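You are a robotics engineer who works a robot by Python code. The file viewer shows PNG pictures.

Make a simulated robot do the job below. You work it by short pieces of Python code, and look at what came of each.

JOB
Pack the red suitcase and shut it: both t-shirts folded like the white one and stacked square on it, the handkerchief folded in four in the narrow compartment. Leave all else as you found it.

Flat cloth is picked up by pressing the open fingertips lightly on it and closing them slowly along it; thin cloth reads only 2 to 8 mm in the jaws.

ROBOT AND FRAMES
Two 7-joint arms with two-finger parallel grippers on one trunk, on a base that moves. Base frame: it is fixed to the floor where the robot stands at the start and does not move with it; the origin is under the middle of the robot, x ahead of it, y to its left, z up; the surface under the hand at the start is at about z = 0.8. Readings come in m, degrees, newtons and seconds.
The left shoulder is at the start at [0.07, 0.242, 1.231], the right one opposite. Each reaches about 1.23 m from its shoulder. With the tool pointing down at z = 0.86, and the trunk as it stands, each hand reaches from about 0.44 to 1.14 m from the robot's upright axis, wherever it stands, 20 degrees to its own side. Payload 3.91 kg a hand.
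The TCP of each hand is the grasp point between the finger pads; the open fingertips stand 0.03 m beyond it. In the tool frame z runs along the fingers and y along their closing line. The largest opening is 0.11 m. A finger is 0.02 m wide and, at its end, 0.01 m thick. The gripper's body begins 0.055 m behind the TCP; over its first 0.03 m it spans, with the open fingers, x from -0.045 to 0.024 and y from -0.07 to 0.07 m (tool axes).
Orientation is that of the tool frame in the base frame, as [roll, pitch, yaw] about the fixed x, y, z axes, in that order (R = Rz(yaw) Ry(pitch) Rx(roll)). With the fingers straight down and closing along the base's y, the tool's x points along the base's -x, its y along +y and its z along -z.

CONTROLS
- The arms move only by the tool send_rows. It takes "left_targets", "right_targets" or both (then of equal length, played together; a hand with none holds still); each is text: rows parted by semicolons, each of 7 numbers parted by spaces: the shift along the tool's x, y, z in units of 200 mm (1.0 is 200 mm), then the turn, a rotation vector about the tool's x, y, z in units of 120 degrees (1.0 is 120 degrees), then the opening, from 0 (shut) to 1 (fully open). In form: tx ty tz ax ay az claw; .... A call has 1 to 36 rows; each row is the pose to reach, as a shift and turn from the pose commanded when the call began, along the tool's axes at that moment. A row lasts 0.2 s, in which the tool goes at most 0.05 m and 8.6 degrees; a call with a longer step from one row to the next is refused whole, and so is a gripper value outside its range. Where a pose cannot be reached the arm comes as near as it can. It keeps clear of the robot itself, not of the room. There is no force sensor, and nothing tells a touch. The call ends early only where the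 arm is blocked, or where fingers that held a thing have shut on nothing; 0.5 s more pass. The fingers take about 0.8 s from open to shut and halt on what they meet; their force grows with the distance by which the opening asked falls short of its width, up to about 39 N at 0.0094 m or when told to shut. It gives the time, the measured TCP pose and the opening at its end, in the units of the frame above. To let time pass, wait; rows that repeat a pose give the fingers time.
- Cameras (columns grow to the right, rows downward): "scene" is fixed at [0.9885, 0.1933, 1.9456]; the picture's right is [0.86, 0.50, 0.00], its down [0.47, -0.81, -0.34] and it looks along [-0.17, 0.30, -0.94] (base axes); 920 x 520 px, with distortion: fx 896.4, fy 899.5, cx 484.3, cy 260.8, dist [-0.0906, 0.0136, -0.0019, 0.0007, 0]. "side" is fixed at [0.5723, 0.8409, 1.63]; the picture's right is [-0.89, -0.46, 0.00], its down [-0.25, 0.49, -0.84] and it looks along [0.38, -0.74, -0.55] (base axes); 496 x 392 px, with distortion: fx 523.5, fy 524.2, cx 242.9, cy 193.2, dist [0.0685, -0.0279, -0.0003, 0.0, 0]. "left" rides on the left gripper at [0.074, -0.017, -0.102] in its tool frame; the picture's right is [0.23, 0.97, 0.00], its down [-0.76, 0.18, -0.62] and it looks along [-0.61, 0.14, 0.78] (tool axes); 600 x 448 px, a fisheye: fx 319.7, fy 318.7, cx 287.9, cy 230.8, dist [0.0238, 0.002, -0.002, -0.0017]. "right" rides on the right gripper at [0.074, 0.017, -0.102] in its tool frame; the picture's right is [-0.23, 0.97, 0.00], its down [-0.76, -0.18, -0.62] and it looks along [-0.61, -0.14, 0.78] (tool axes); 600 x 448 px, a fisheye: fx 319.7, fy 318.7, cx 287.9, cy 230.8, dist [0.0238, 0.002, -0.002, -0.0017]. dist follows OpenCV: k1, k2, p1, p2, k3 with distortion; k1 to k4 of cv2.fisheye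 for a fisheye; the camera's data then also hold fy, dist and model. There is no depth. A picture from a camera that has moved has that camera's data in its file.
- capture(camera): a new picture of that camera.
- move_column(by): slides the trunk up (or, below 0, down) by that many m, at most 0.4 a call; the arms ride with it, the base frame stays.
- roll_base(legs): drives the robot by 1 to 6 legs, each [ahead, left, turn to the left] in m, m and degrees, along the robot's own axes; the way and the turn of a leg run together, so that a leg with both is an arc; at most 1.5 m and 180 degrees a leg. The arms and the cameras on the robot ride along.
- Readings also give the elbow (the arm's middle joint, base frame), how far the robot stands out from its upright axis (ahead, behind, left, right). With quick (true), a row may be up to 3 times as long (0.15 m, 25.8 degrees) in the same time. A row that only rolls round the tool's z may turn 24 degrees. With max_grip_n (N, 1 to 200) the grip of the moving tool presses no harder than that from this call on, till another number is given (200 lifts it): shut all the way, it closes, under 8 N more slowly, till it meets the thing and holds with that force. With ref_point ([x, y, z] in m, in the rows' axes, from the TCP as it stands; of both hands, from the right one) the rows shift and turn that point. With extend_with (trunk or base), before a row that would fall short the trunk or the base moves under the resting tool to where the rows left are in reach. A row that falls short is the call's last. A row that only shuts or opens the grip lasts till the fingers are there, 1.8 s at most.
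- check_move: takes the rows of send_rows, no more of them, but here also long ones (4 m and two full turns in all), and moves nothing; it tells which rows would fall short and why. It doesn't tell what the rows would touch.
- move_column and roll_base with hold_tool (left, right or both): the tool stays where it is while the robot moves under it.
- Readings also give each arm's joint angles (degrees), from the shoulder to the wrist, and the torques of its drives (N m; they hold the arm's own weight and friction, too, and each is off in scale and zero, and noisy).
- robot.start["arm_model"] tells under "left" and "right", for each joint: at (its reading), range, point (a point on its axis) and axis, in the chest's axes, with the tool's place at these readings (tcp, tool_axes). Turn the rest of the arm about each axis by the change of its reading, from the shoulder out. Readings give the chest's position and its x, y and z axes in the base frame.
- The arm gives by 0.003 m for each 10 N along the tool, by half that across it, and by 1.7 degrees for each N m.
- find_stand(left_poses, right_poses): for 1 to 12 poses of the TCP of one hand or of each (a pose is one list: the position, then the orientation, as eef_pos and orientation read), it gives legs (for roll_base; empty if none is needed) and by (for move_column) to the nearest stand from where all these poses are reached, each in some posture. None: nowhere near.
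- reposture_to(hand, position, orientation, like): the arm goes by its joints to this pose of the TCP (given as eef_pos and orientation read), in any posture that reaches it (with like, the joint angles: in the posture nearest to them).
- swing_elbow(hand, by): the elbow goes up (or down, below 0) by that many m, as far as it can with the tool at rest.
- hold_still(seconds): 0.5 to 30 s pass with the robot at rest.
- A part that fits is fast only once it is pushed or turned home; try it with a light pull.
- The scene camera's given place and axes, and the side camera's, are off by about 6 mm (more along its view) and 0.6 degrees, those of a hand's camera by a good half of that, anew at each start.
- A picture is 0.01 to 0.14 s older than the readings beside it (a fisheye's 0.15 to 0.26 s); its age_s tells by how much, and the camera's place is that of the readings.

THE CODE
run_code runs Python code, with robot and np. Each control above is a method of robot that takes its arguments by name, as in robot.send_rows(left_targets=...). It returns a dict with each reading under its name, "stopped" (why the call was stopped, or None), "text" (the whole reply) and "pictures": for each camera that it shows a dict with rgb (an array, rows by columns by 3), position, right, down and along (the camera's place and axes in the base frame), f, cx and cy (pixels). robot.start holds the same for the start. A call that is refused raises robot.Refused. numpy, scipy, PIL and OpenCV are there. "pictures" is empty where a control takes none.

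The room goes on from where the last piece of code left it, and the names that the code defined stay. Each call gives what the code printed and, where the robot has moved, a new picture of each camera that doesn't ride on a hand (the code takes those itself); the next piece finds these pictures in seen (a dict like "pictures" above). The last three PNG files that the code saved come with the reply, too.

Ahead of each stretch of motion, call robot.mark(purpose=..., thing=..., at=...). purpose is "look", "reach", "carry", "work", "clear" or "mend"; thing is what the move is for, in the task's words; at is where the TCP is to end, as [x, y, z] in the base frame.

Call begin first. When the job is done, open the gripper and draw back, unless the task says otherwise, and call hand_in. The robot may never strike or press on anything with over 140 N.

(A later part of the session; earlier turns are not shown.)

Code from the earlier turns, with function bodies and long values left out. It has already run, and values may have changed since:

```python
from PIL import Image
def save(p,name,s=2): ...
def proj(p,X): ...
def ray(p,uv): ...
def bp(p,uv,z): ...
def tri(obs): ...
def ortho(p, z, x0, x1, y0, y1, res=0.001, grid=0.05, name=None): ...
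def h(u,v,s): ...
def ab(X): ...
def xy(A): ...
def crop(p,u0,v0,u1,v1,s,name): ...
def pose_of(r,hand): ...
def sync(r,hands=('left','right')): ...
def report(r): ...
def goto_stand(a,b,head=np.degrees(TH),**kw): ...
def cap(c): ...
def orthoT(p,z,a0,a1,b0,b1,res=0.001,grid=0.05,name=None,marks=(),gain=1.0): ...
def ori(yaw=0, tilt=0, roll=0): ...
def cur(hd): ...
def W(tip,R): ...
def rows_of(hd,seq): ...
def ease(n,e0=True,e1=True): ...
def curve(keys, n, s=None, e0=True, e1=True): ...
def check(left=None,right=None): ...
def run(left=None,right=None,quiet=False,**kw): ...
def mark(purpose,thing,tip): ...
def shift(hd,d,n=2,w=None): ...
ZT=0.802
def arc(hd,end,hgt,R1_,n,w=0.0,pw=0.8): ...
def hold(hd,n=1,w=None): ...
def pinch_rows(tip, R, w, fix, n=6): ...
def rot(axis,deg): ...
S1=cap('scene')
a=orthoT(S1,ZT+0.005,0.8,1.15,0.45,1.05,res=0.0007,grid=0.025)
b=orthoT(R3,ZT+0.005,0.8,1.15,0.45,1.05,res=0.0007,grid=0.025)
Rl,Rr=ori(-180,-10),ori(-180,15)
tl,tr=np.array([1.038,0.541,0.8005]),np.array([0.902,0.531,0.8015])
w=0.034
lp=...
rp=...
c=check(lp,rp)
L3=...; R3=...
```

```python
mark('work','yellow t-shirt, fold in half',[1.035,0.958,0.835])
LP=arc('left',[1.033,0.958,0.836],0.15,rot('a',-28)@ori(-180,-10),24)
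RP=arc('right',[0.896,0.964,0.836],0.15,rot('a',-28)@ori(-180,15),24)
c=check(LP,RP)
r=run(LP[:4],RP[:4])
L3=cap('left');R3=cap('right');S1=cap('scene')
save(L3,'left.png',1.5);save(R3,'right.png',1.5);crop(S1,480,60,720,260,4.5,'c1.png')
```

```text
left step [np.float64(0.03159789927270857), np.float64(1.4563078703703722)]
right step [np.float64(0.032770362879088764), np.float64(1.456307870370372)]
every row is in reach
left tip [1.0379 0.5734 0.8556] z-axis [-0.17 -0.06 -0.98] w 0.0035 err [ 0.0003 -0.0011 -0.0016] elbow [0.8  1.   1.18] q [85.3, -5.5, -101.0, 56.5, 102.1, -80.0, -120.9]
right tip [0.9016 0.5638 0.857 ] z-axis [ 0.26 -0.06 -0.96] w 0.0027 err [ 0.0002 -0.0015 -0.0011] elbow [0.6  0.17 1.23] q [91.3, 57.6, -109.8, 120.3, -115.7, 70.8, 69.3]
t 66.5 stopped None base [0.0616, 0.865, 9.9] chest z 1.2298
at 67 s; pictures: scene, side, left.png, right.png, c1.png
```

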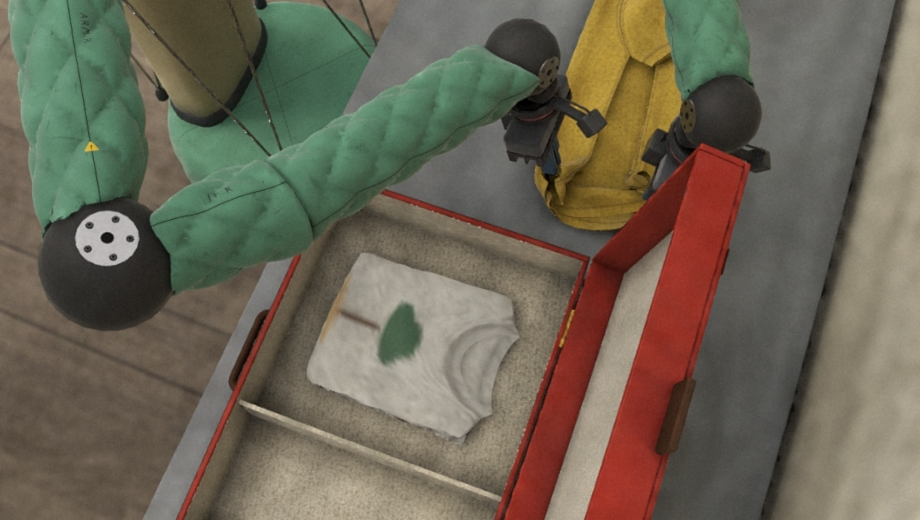

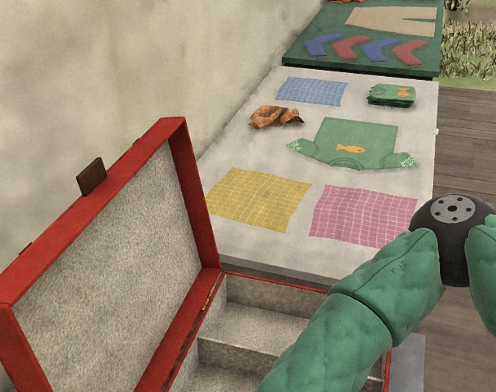

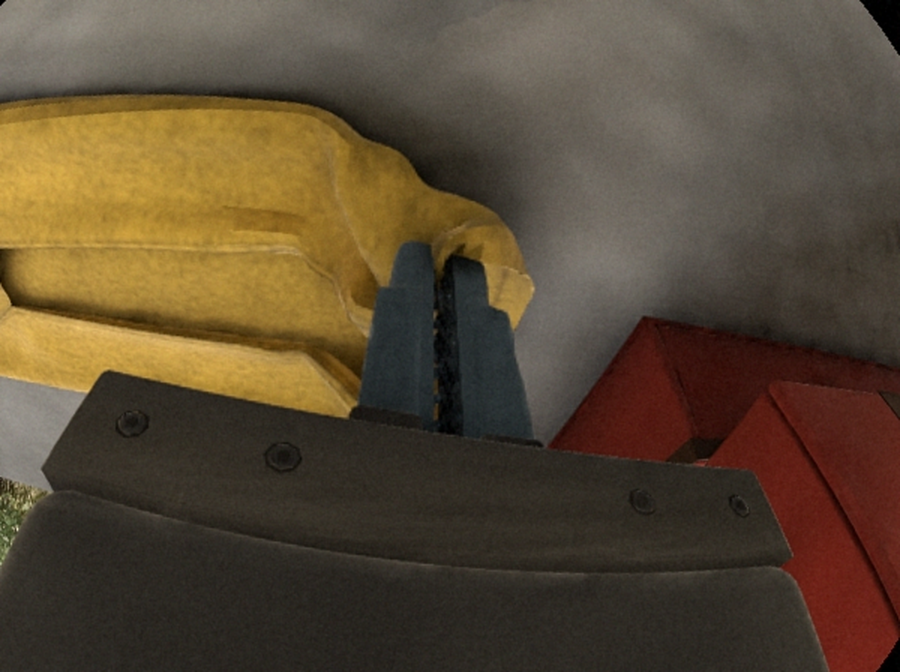

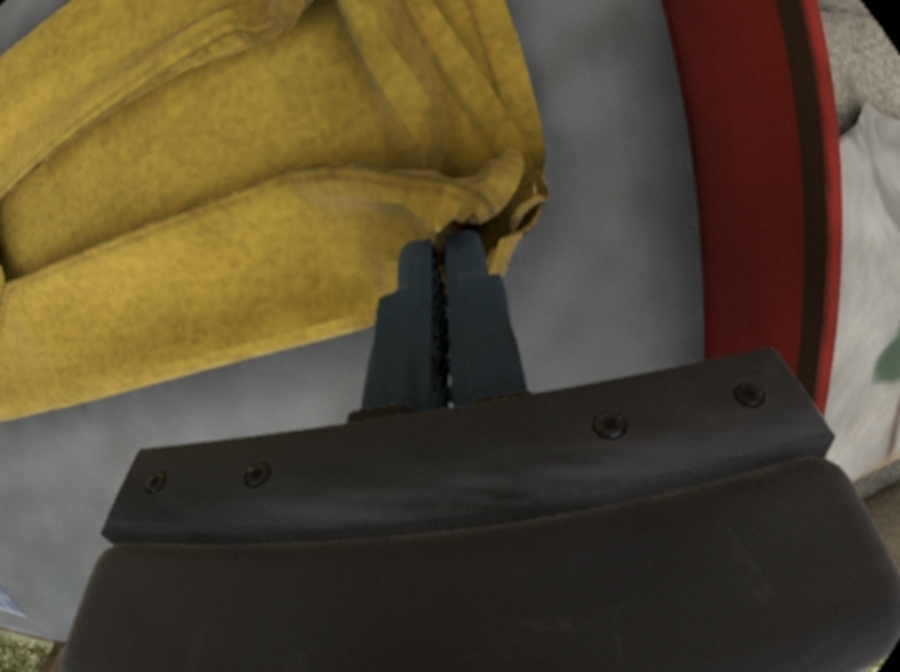

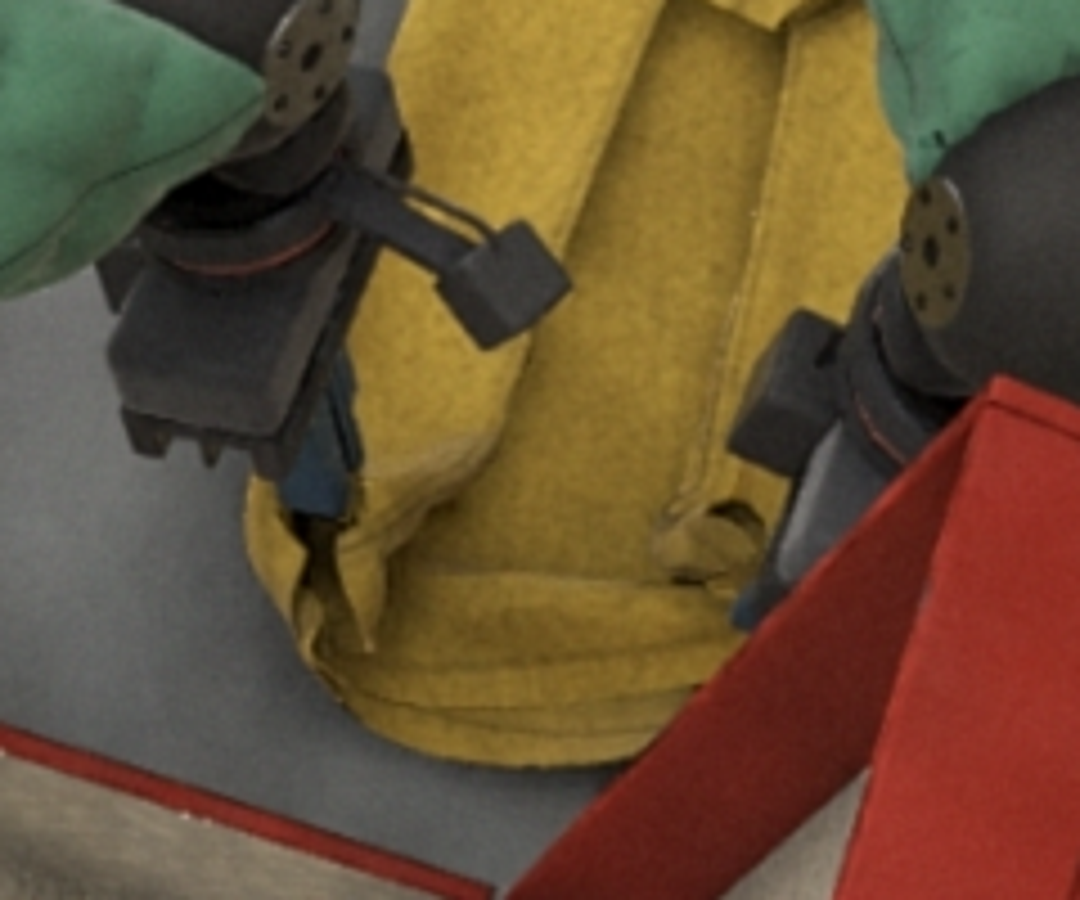

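```python
mark('mend','yellow t-shirt, grip the hem anew at the side folds',[1.055,0.54,0.84])
Rl,Rr=ori(-180,-10),ori(-180,15)
def unp(p,R,out):
    p=np.array(p)
    return [(p+[0,-0.004*i,0],R,0.003+0.008*i) for i in range(1,5)]+[(p+[0,-0.016,0],R,0.035),(p+[0,-0.016,0.008],R,0.035),(p+[out*0.3,-0.016,0.022],R,0.035),(p+[out*0.7,-0.015,0.034],R,0.035),(p+[out,-0.014,0.04],R,0.035)]
pl=np.array([1.038,0.551,0.8035]);pr=np.array([0.902,0.541,0.805])
lp=LP[2::-1]+[(pl+[0,0,0.003],Rl,0.0),(pl,Rl,0.0)]+unp(pl,Rl,0.012)
rp=RP[2::-1]+[(pr+[0,0,0.003],Rr,0.0),(pr,Rr,0.0)]+unp(pr,Rr,-0.012)
r=run(lp,rp)
L3=cap('left');R3=cap('right');S1=cap('scene')
save(L3,'left.png',1.5);save(R3,'right.png',1.5)
a=orthoT(S1,ZT+0.005,0.83,1.11,0.46,0.70,res=0.0005,grid=0.02)
b=orthoT(R3,ZT+0.005,0.83,1.11,0.46,0.70,res=0.0005,grid=0.02)
c=orthoT(L3,ZT+0.005,0.83,1.11,0.46,0.70,res=0.0005,grid=0.02)
Image.fromarray(np.hstack([a,b,c])).save('o1.png')
```

```text
left tip [1.0505 0.5355 0.8422] z-axis [-0.17 -0.   -0.98] w 0.0355 err [ 0.0007 -0.0014 -0.0013] elbow [0.78 0.93 1.17] q [84.2, -13.3, -102.6, 44.3, 102.2, -83.0, -124.0]
right tip [0.8911 0.5258 0.8429] z-axis [ 0.26  0.   -0.97] w 0.0347 err [ 0.0012 -0.001  -0.0021] elbow [0.55 0.14 1.22] q [90.0, 62.9, -110.2, 120.6, -115.6, 65.7, 65.5]
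t 69.9 stopped None base [0.0616, 0.865, 9.9] chest z 1.2305
at 70 s; pictures: scene, side, left.png, right.png, o1.png
```

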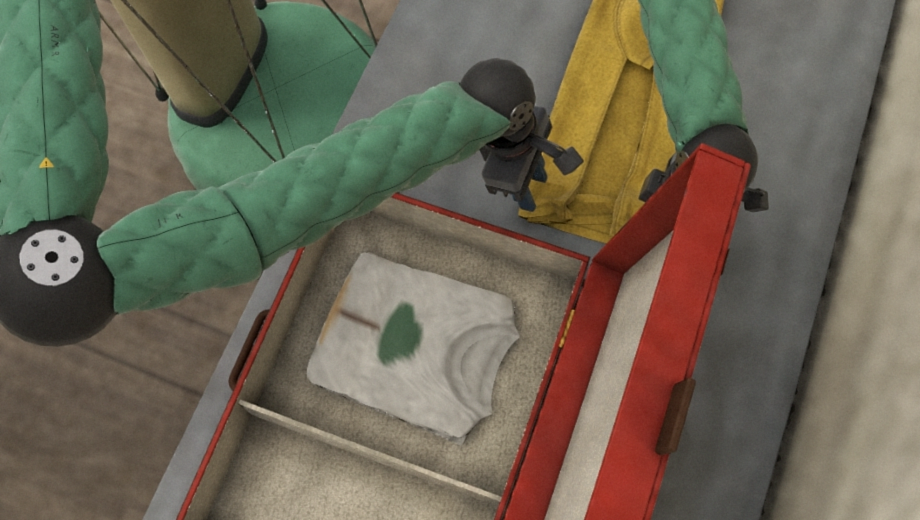

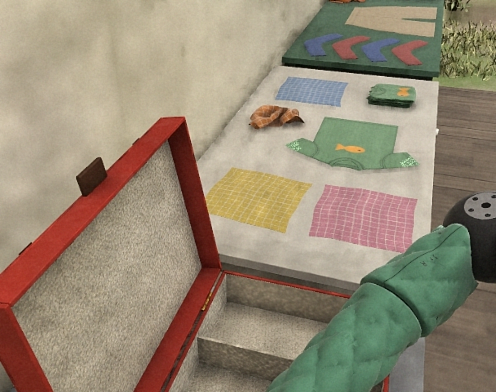

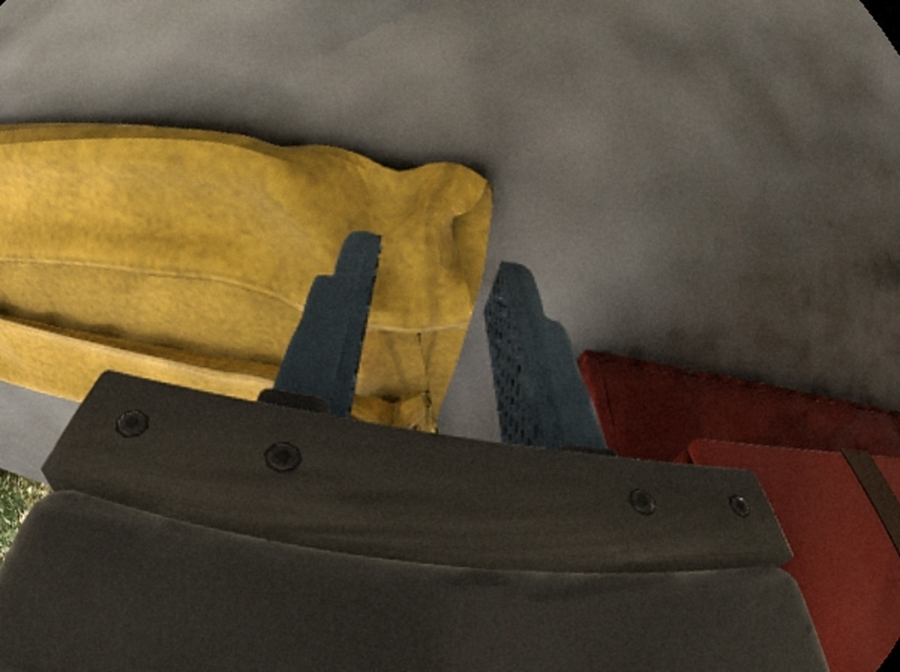

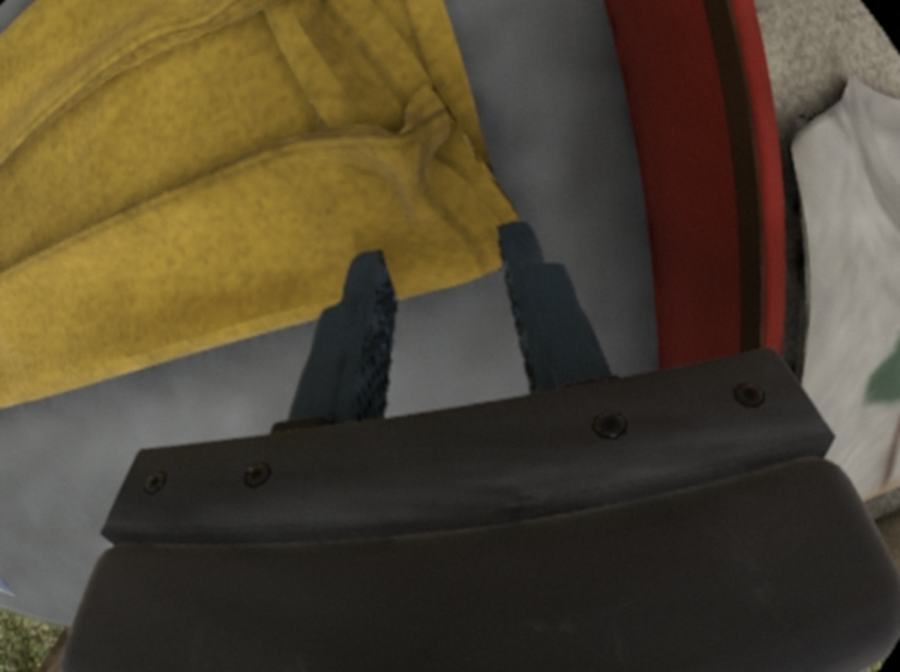

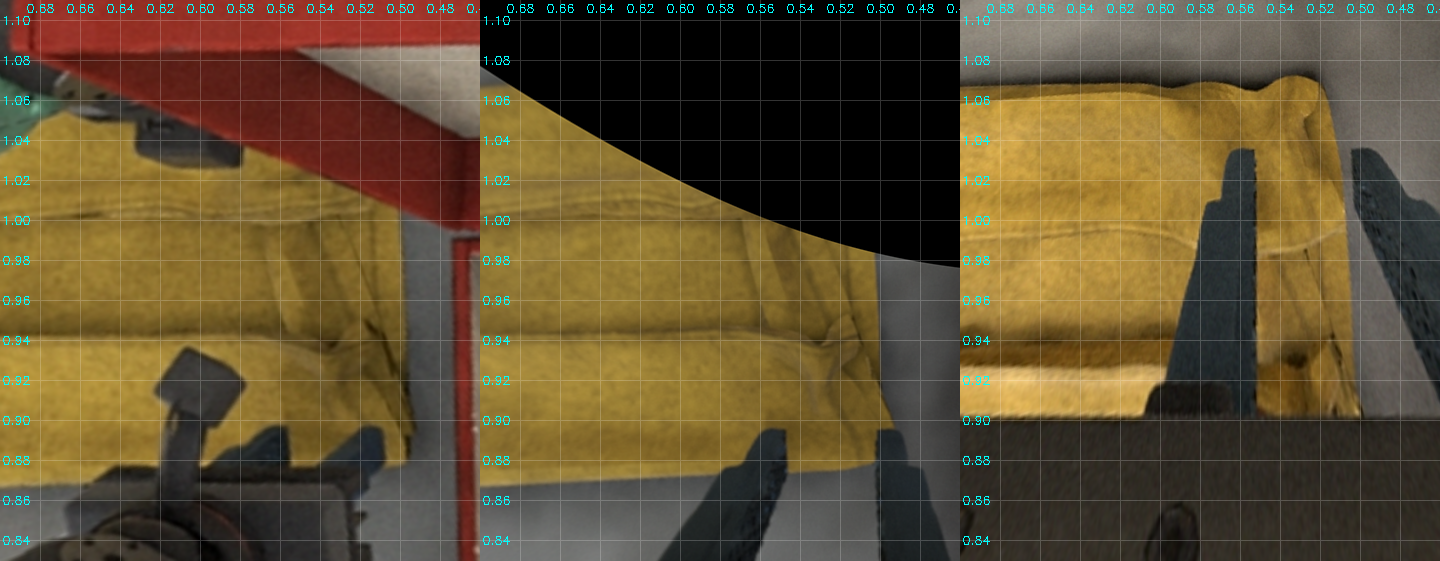

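```python
Rl,Rr=ori(-180,-3),ori(-180,5)
tl,tr=np.array([1.056,0.537,0.799]),np.array([0.886,0.526,0.7995])
mark('reach','yellow t-shirt, hem corners',tl)
w=0.04
lp=curve([cur('left'),(tl+[0,0,0.015],Rl,w),(tl,Rl,w)],5)+[(tl,Rl,w)]+pinch_rows(tl,Rl,w,[0,0.8,0],7)
rp=curve([cur('right'),(tr+[0,0,0.015],Rr,w),(tr,Rr,w)],5)+[(tr,Rr,w)]+pinch_rows(tr,Rr,w,[0,0.8,0],7)
c=check(lp,rp)
if 'every row' in c['text']:
    r=run(lp,rp)
    L3=cap('left');R3=cap('right')
    save(L3,'left.png',1.5);save(R3,'right.png',1.5)
```

```text
left step [np.float64(0.011108231031257146), np.float64(2.384576871904392)]
right step [np.float64(0.012089515849792582), np.float64(3.1290586421577844)]
every row is in reach
left tip [1.0561 0.549  0.8026] z-axis [-0.05 -0.   -1.  ] w 0.0035 err [ 0.0004 -0.0028  0.0043] elbow [0.79 0.95 1.16] q [83.4, -11.0, -105.8, 49.4, 96.7, -75.7, -120.4]
right tip [0.8871 0.539  0.8034] z-axis [ 0.09 -0.   -1.  ] w 0.0035 err [ 0.0013 -0.0015  0.0046] elbow [0.59 0.16 1.21] q [88.5, 58.3, -111.4, 114.8, -106.1, 67.5, 61.4]
t 73.0 stopped None base [0.0616, 0.865, 9.9] chest z 1.2293
at 73 s; pictures: scene, side, left.png, right.png
```

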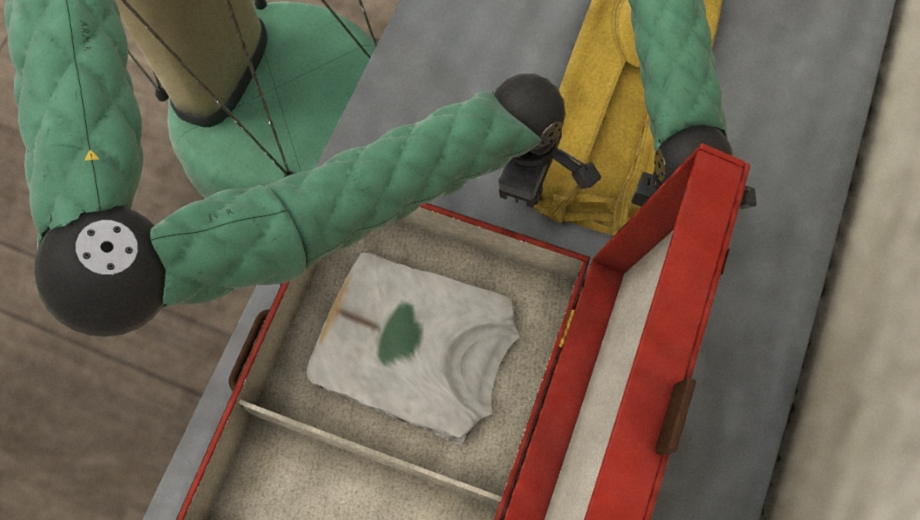

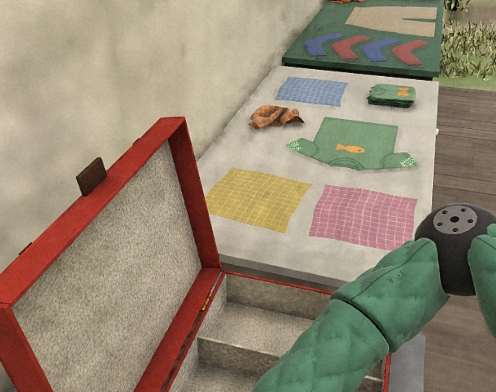

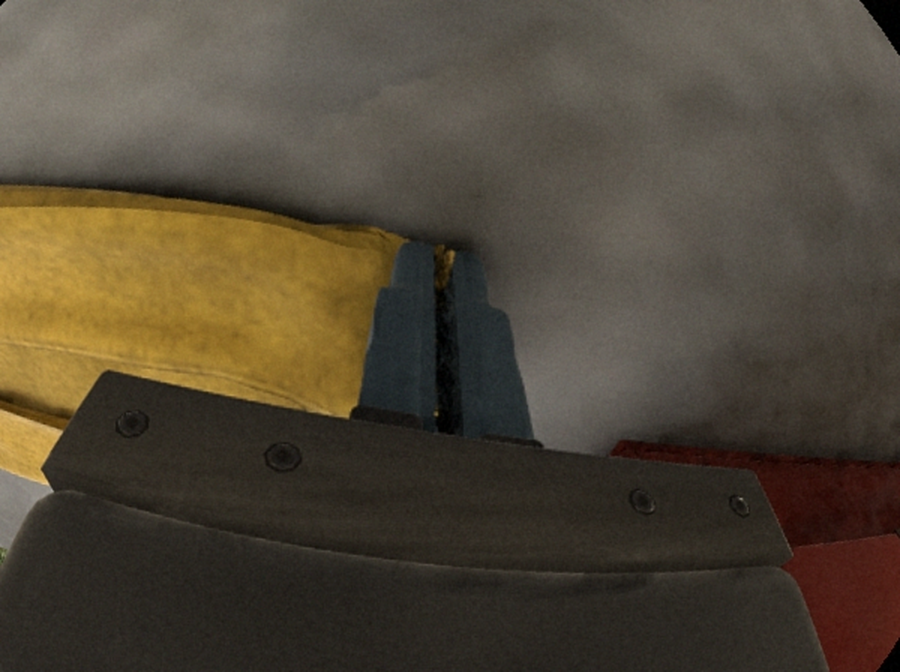

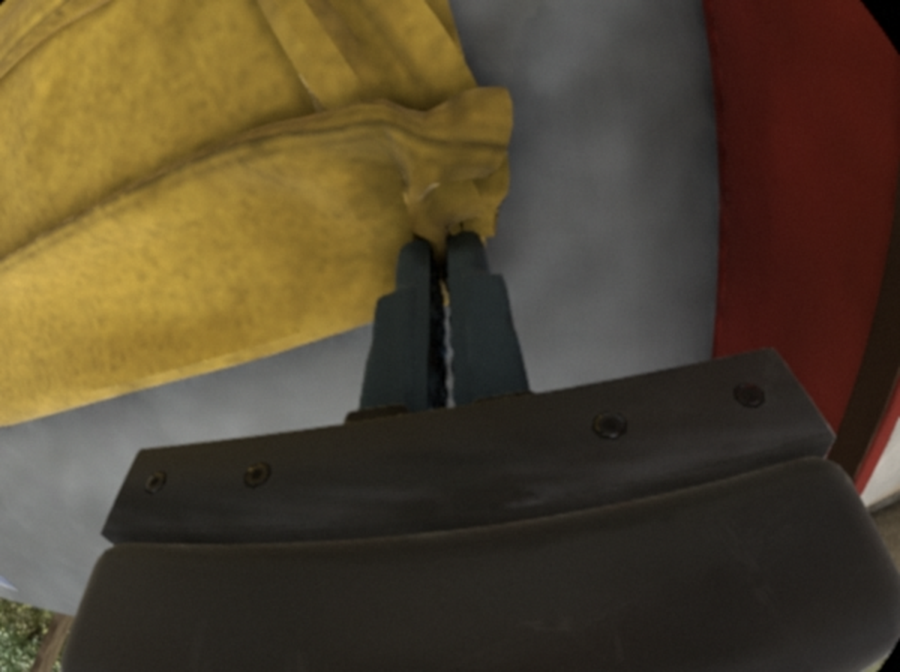

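```python
mark('work','yellow t-shirt, fold in half',[1.05,0.958,0.835])
LP=arc('left',[1.051,0.956,0.836],0.15,rot('a',-28)@ori(-180,-3),24)
RP=arc('right',[0.874,0.962,0.836],0.15,rot('a',-28)@ori(-180,5),24)
for i in range(24):
    k=min(1,(i+1)/4)*(1-(i+1)/24)*0.005
    LP[i][0][0]+=k; RP[i][0][0]-=k
c=check(LP,RP)
r=run(LP[:9],RP[:9])
L3=cap('left');R3=cap('right');S1=cap('scene')
save(L3,'left.png',1.5);save(R3,'right.png',1.5);crop(S1,480,0,760,230,4,'c1.png')
```

```text
left step [np.float64(0.031598620312203944), np.float64(1.4563078703703751)]
right step [np.float64(0.03286298710496081), np.float64(1.4563078703703767)]
every row is in reach
left tip [1.057  0.6654 0.9404] z-axis [-0.05 -0.17 -0.98] w 0.0035 err [-0.0007 -0.0009 -0.0013] elbow [0.81 1.13 1.24] q [91.4, 8.0, -99.4, 73.1, 100.5, -74.0, -117.7]
right tip [0.8795 0.6593 0.9408] z-axis [ 0.08 -0.17 -0.98] w 0.0027 err [ 0.0002 -0.0006 -0.0012] elbow [0.67 0.24 1.27] q [97.9, 45.9, -107.2, 119.5, -98.8, 85.2, 74.6]
t 75.3 stopped None base [0.0616, 0.865, 9.9] chest z 1.2303
at 76 s; pictures: scene, side, left.png, right.png, c1.png
```

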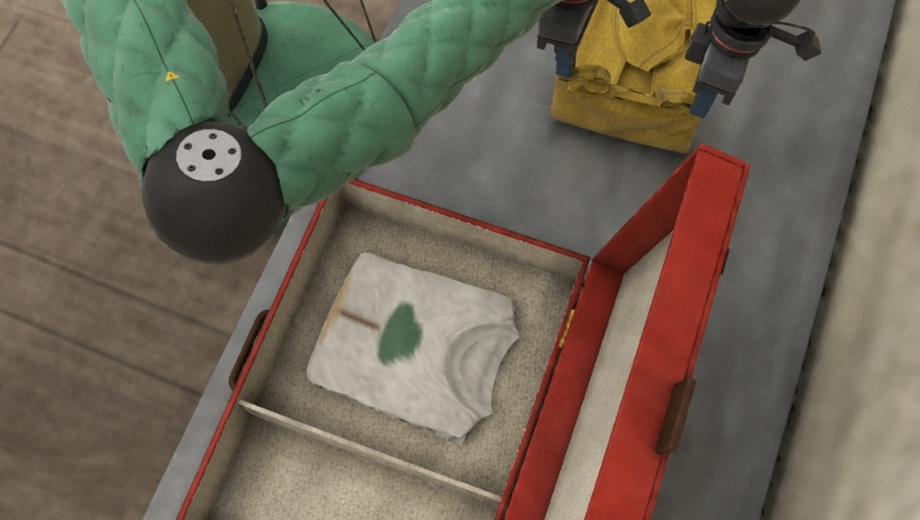

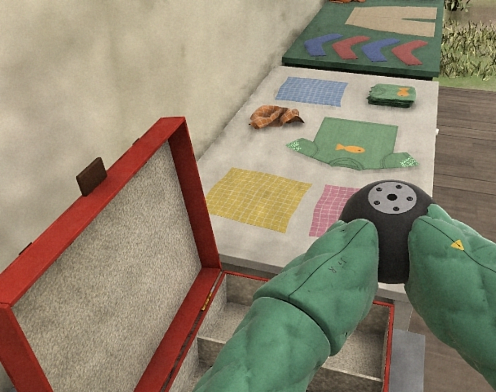

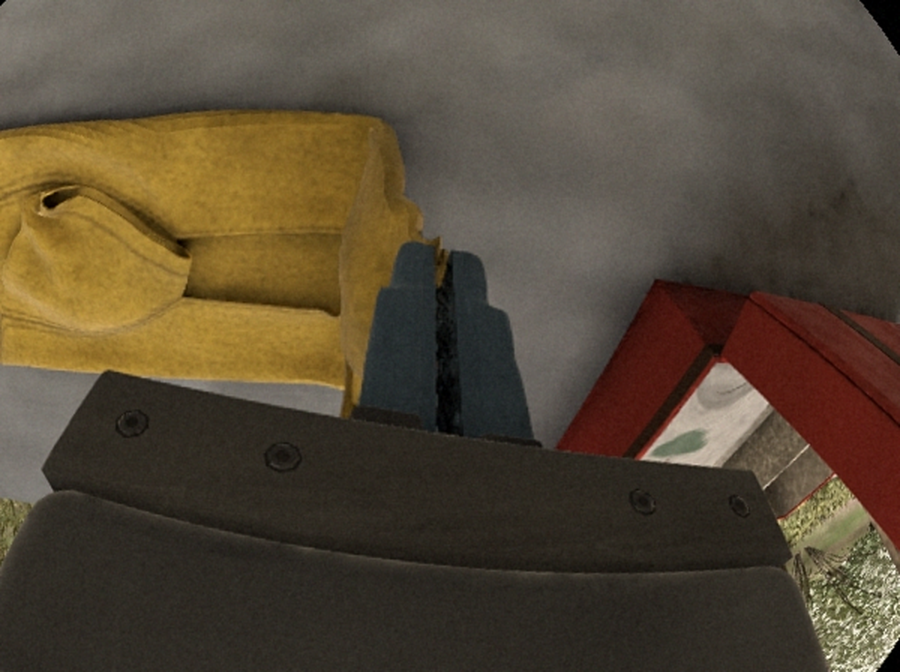

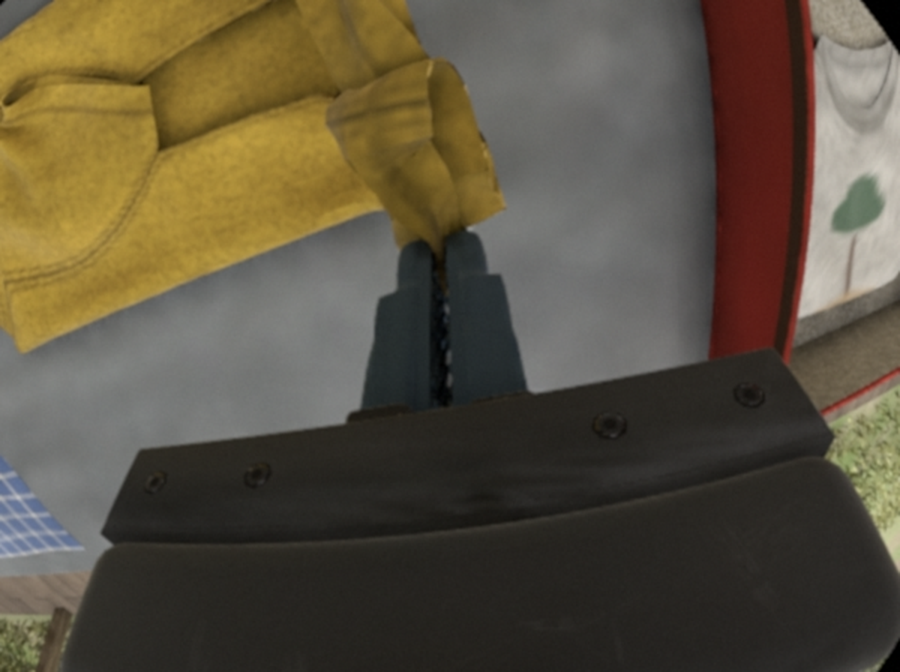

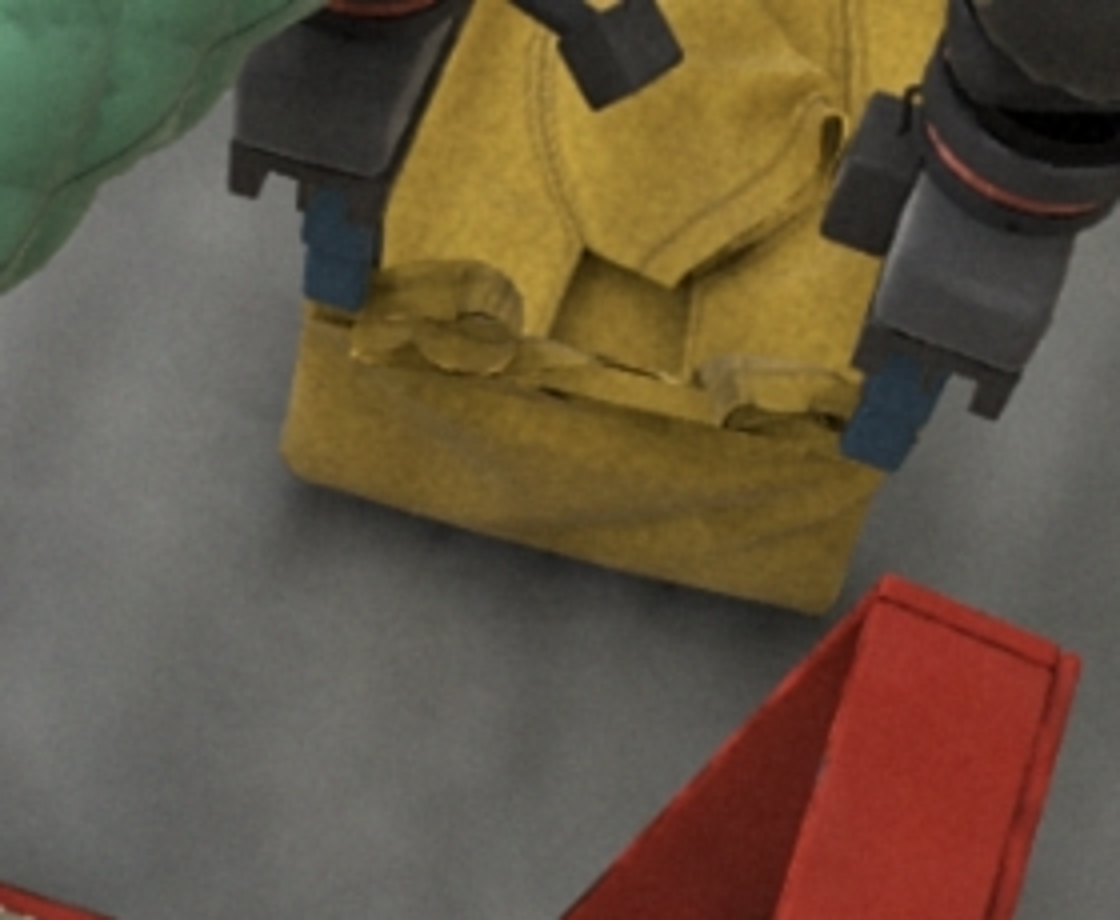

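```python
r=run(LP[9:],RP[9:])
L3=cap('left');R3=cap('right');S1=cap('scene')
save(L3,'left.png',1.5);save(R3,'right.png',1.5)
a=orthoT(S1,ZT+0.01,0.8,1.12,0.70,1.06,res=0.0007,grid=0.02)
b=orthoT(R3,ZT+0.003,0.8,1.12,0.70,1.06,res=0.0007,grid=0.02)
c=orthoT(L3,ZT+0.003,0.8,1.12,0.70,1.06,res=0.0007,grid=0.02)
d=orthoT(S1,0.82,0.66,0.98,0.10,0.46,res=0.0007,grid=0.02)
Image.fromarray(np.vstack([np.hstack([a,d[:a.shape[0],:a.shape[1]]]),np.hstack([b,c])])).save('o1.png')
```

```text
left tip [1.0506 0.9553 0.8345] z-axis [-0.05 -0.47 -0.88] w 0.0035 err [-0.0003 -0.0007 -0.0016] elbow [0.7  1.4  1.14] q [79.1, 38.3, -94.4, 86.4, 105.2, -60.5, -140.8]
right tip [0.8744 0.9615 0.8341] z-axis [ 0.09 -0.47 -0.88] w 0.0027 err [ 0.0004 -0.0005 -0.0019] elbow [0.81 0.6  1.22] q [90.2, 4.8, -111.5, 94.7, -97.0, 96.4, 90.6]
t 80.0 stopped None base [0.0616, 0.8651, 9.9] chest z 1.2304
at 80 s; pictures: scene, side, left.png, right.png, o1.png
```

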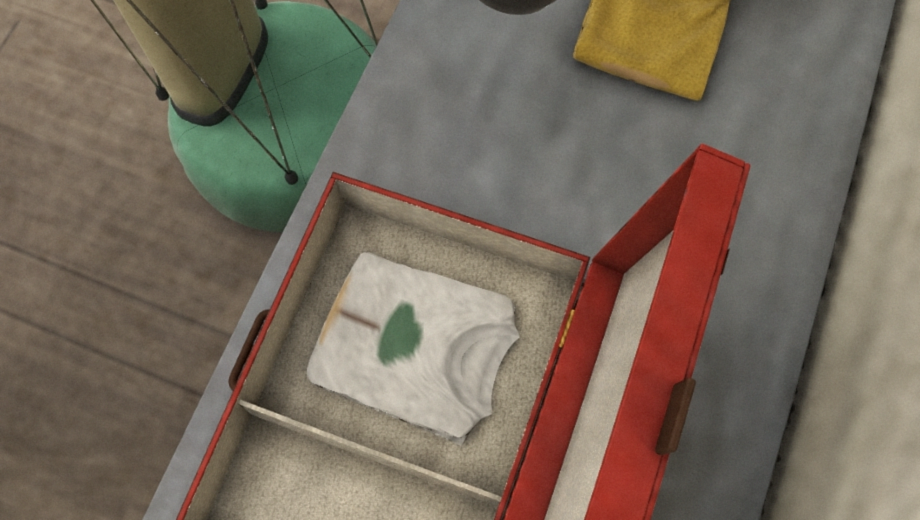

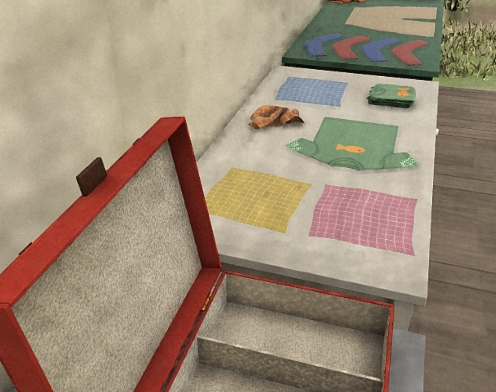

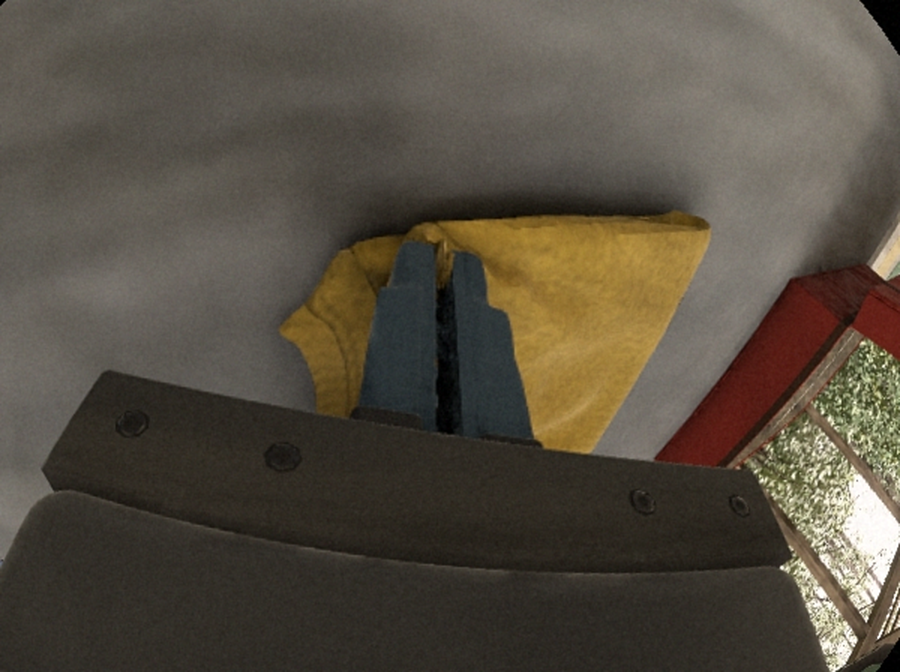

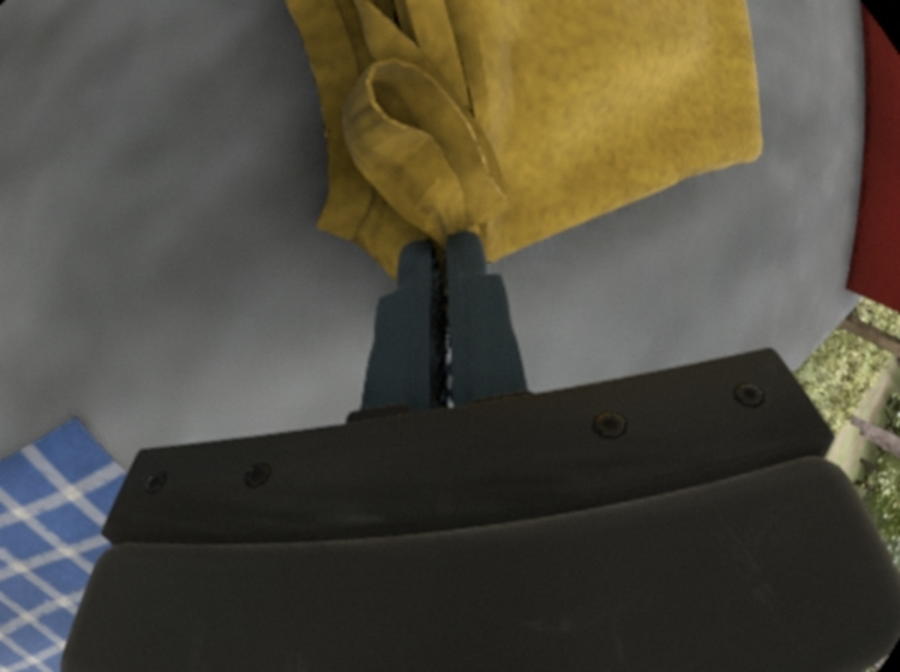

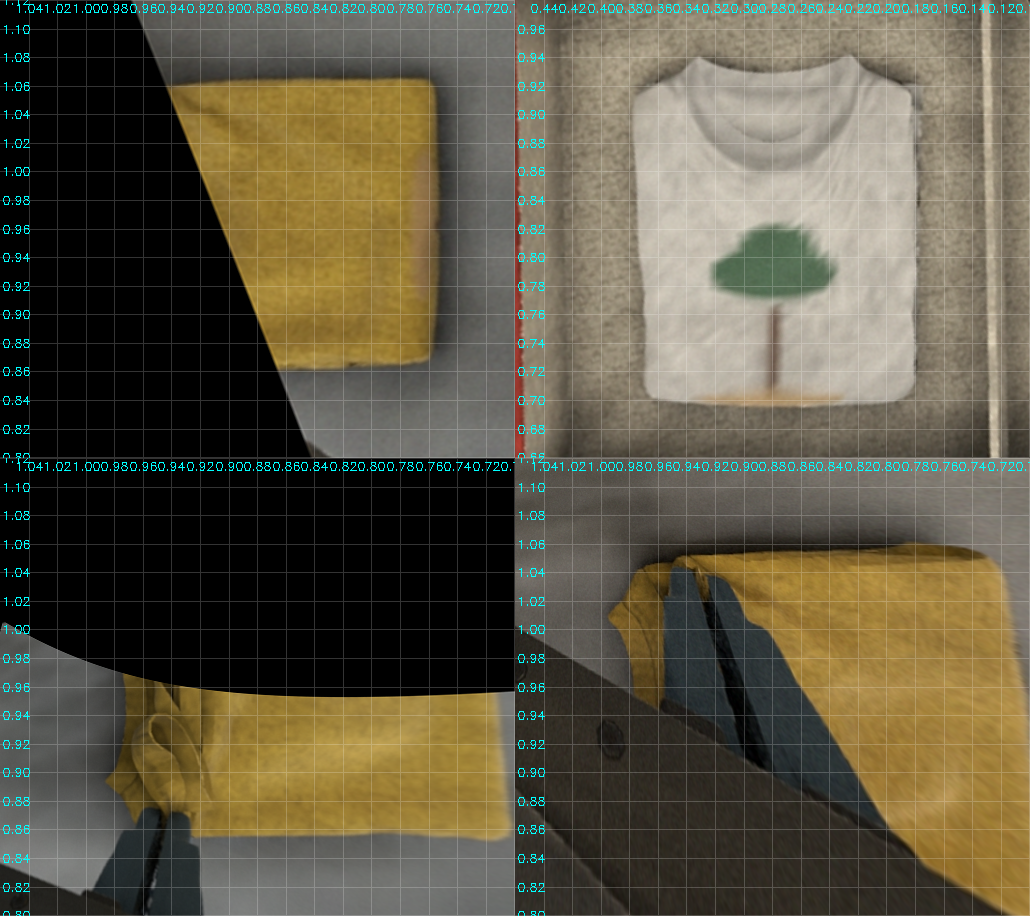

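```python
mark('clear','yellow t-shirt, hem',[1.05,0.80,0.92])
Rl=cur('left')[1];Rr=cur('right')[1]
lp=curve([cur('left'),([1.051,0.960,0.831],Rl,0.0),([1.051,0.966,0.834],Rl,0.022),([1.051,0.978,0.840],Rl,0.026),([1.051,0.985,0.875],rot('a',-20)@ori(-180,-3),0.034),([1.052,0.81,0.92],rot('a',3)@ori(-180,-3),0.037)],17,s=[0,0.08,0.22,0.32,0.48,1],e0=False)
rp=curve([cur('right'),([0.874,0.966,0.831],Rr,0.0),([0.874,0.972,0.834],Rr,0.022),([0.874,0.984,0.840],Rr,0.026),([0.874,0.99,0.875],rot('a',-20)@ori(-180,5),0.034),([0.878,0.81,0.92],rot('a',3)@ori(-180,5),0.037)],17,s=[0,0.08,0.22,0.32,0.48,1],e0=False)
c=check(lp,rp)
r=run(lp,rp)
L3=cap('left');R3=cap('right');S1=cap('scene')
save(L3,'left.png',1.5);save(R3,'right.png',1.5)
a=orthoT(S1,ZT+0.01,0.8,1.12,0.70,1.06,res=0.0007,grid=0.04)
b=orthoT(R3,ZT+0.01,0.8,1.12,0.70,1.06,res=0.0007,grid=0.04)
c=orthoT(L3,ZT+0.01,0.8,1.12,0.70,1.06,res=0.0007,grid=0.04)
Image.fromarray(np.hstack([a,b,c])).save('o1.png')
```

```text
left step [np.float64(0.023056792027905185), np.float64(3.4879334128145656)]
right step [np.float64(0.02363309410345827), np.float64(3.487933412814556)]
every row is in reach
left tip [1.0516 0.8077 0.9189] z-axis [-0.05  0.05 -1.  ] w 0.0355 err [-0.0002 -0.0023 -0.0011] elbow [0.79 1.21 1.25] q [93.0, 16.9, -103.6, 81.0, 95.5, -81.4, -117.5]
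right tip [0.8777 0.8075 0.9193] z-axis [ 0.09  0.05 -0.99] w 0.0355 err [ 0.0001 -0.0025 -0.0007] elbow [0.73 0.32 1.23] q [91.1, 36.0, -101.0, 116.3, -99.3, 76.6, 82.3]
t 84.6 stopped None base [0.0616, 0.865, 9.9] chest z 1.2307
at 85 s; pictures: scene, side, left.png, right.png, o1.png
```

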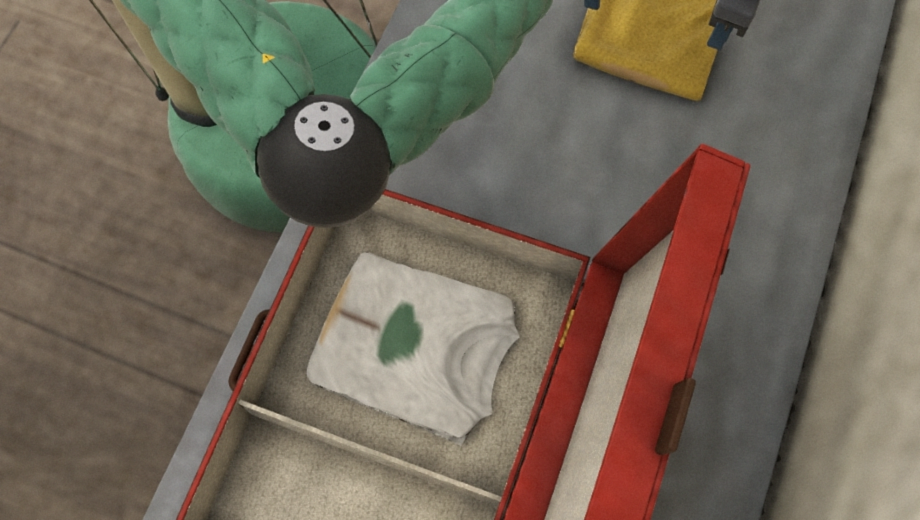

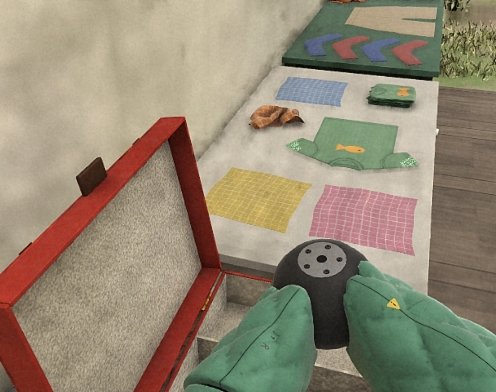

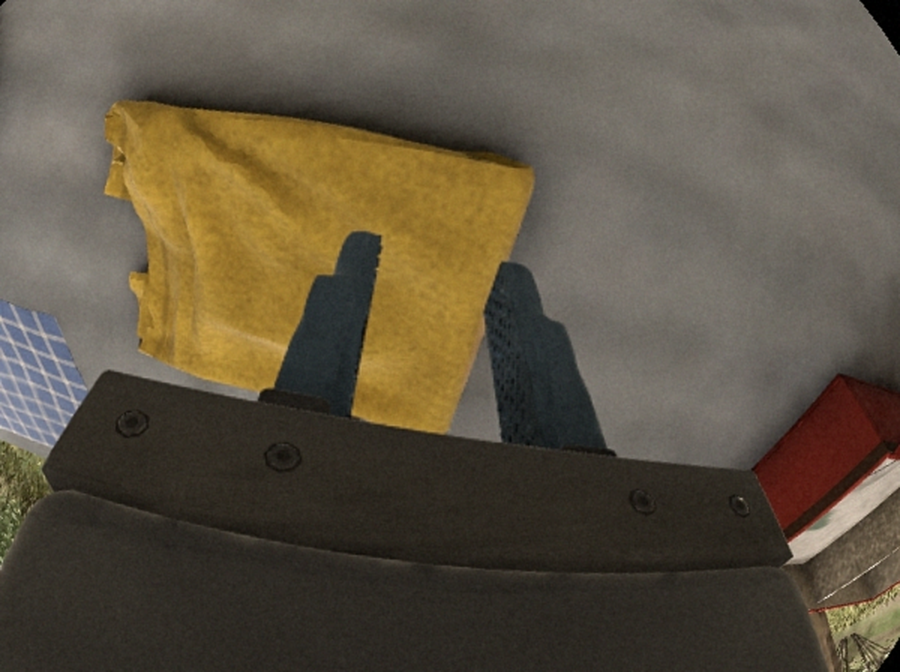

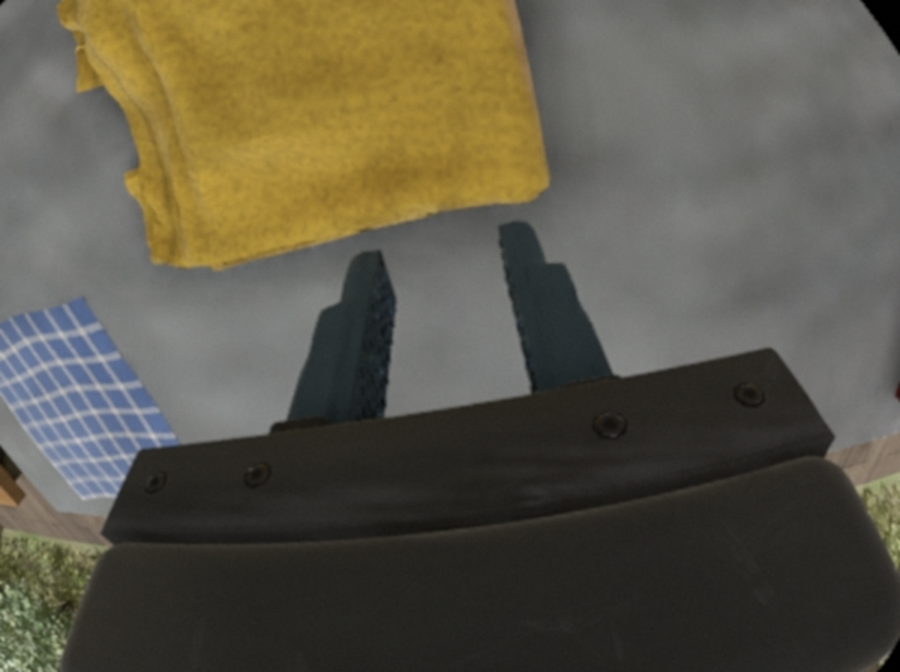

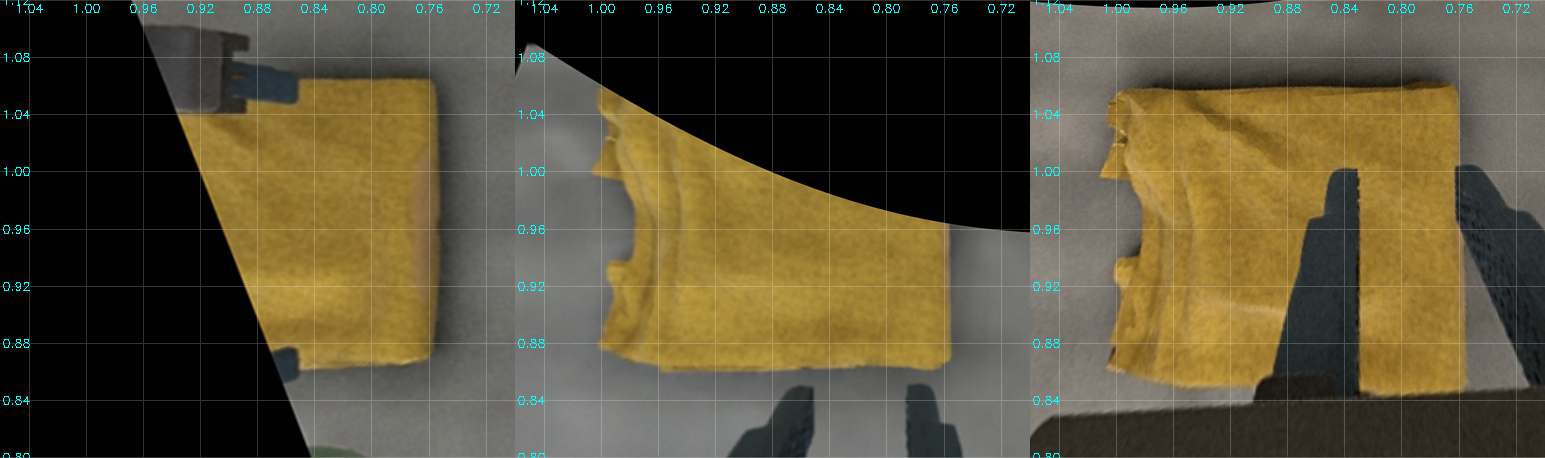

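```python
Rl,Rr=rot('a',6)@ori(-180,-3),rot('a',6)@ori(-180,5)
tl,tr=np.array([1.049,0.766,0.801]),np.array([0.881,0.765,0.8015])
mark('reach','folded yellow t-shirt',tl)
w=0.042
lp=curve([cur('left'),(tl+[0,0.002,0.035],Rl,w),(tl,Rl,w)],8,e0=False)+[(tl,Rl,w)]+pinch_rows(tl,Rl,w,[0,0.7,0],7)
rp=curve([cur('right'),(tr+[0,0.002,0.035],Rr,w),(tr,Rr,w)],8,e0=False)+[(tr,Rr,w)]+pinch_rows(tr,Rr,w,[0,0.7,0],7)
c=check(lp,rp)
if 'every row' in c['text']:
    r=run(lp,rp)
    L3=cap('left');R3=cap('right')
    save(L3,'left.png',1.5);save(R3,'right.png',1.5)
```

```text
left step [np.float64(0.022579861767425935), np.float64(0.6595919401998018)]
right step [np.float64(0.02267819613807544), np.float64(0.6595792514288507)]
every row is in reach
left tip [1.0493 0.7749 0.8063] z-axis [-0.05  0.1  -0.99] w 0.0074 err [ 0.001  -0.0046  0.006 ] elbow [0.8  1.16 1.19] q [86.7, 10.8, -107.6, 73.9, 91.5, -77.8, -117.0]
right tip [0.8822 0.7746 0.8062] z-axis [ 0.1   0.11 -0.99] w 0.0078 err [ 0.0016 -0.004   0.0054] elbow [0.71 0.29 1.17] q [83.4, 39.0, -105.1, 113.4, -107.6, 67.4, 79.4]
t 88.2 stopped None base [0.0616, 0.865, 9.9] chest z 1.2307
at 88 s; pictures: scene, side, left.png, right.png
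```

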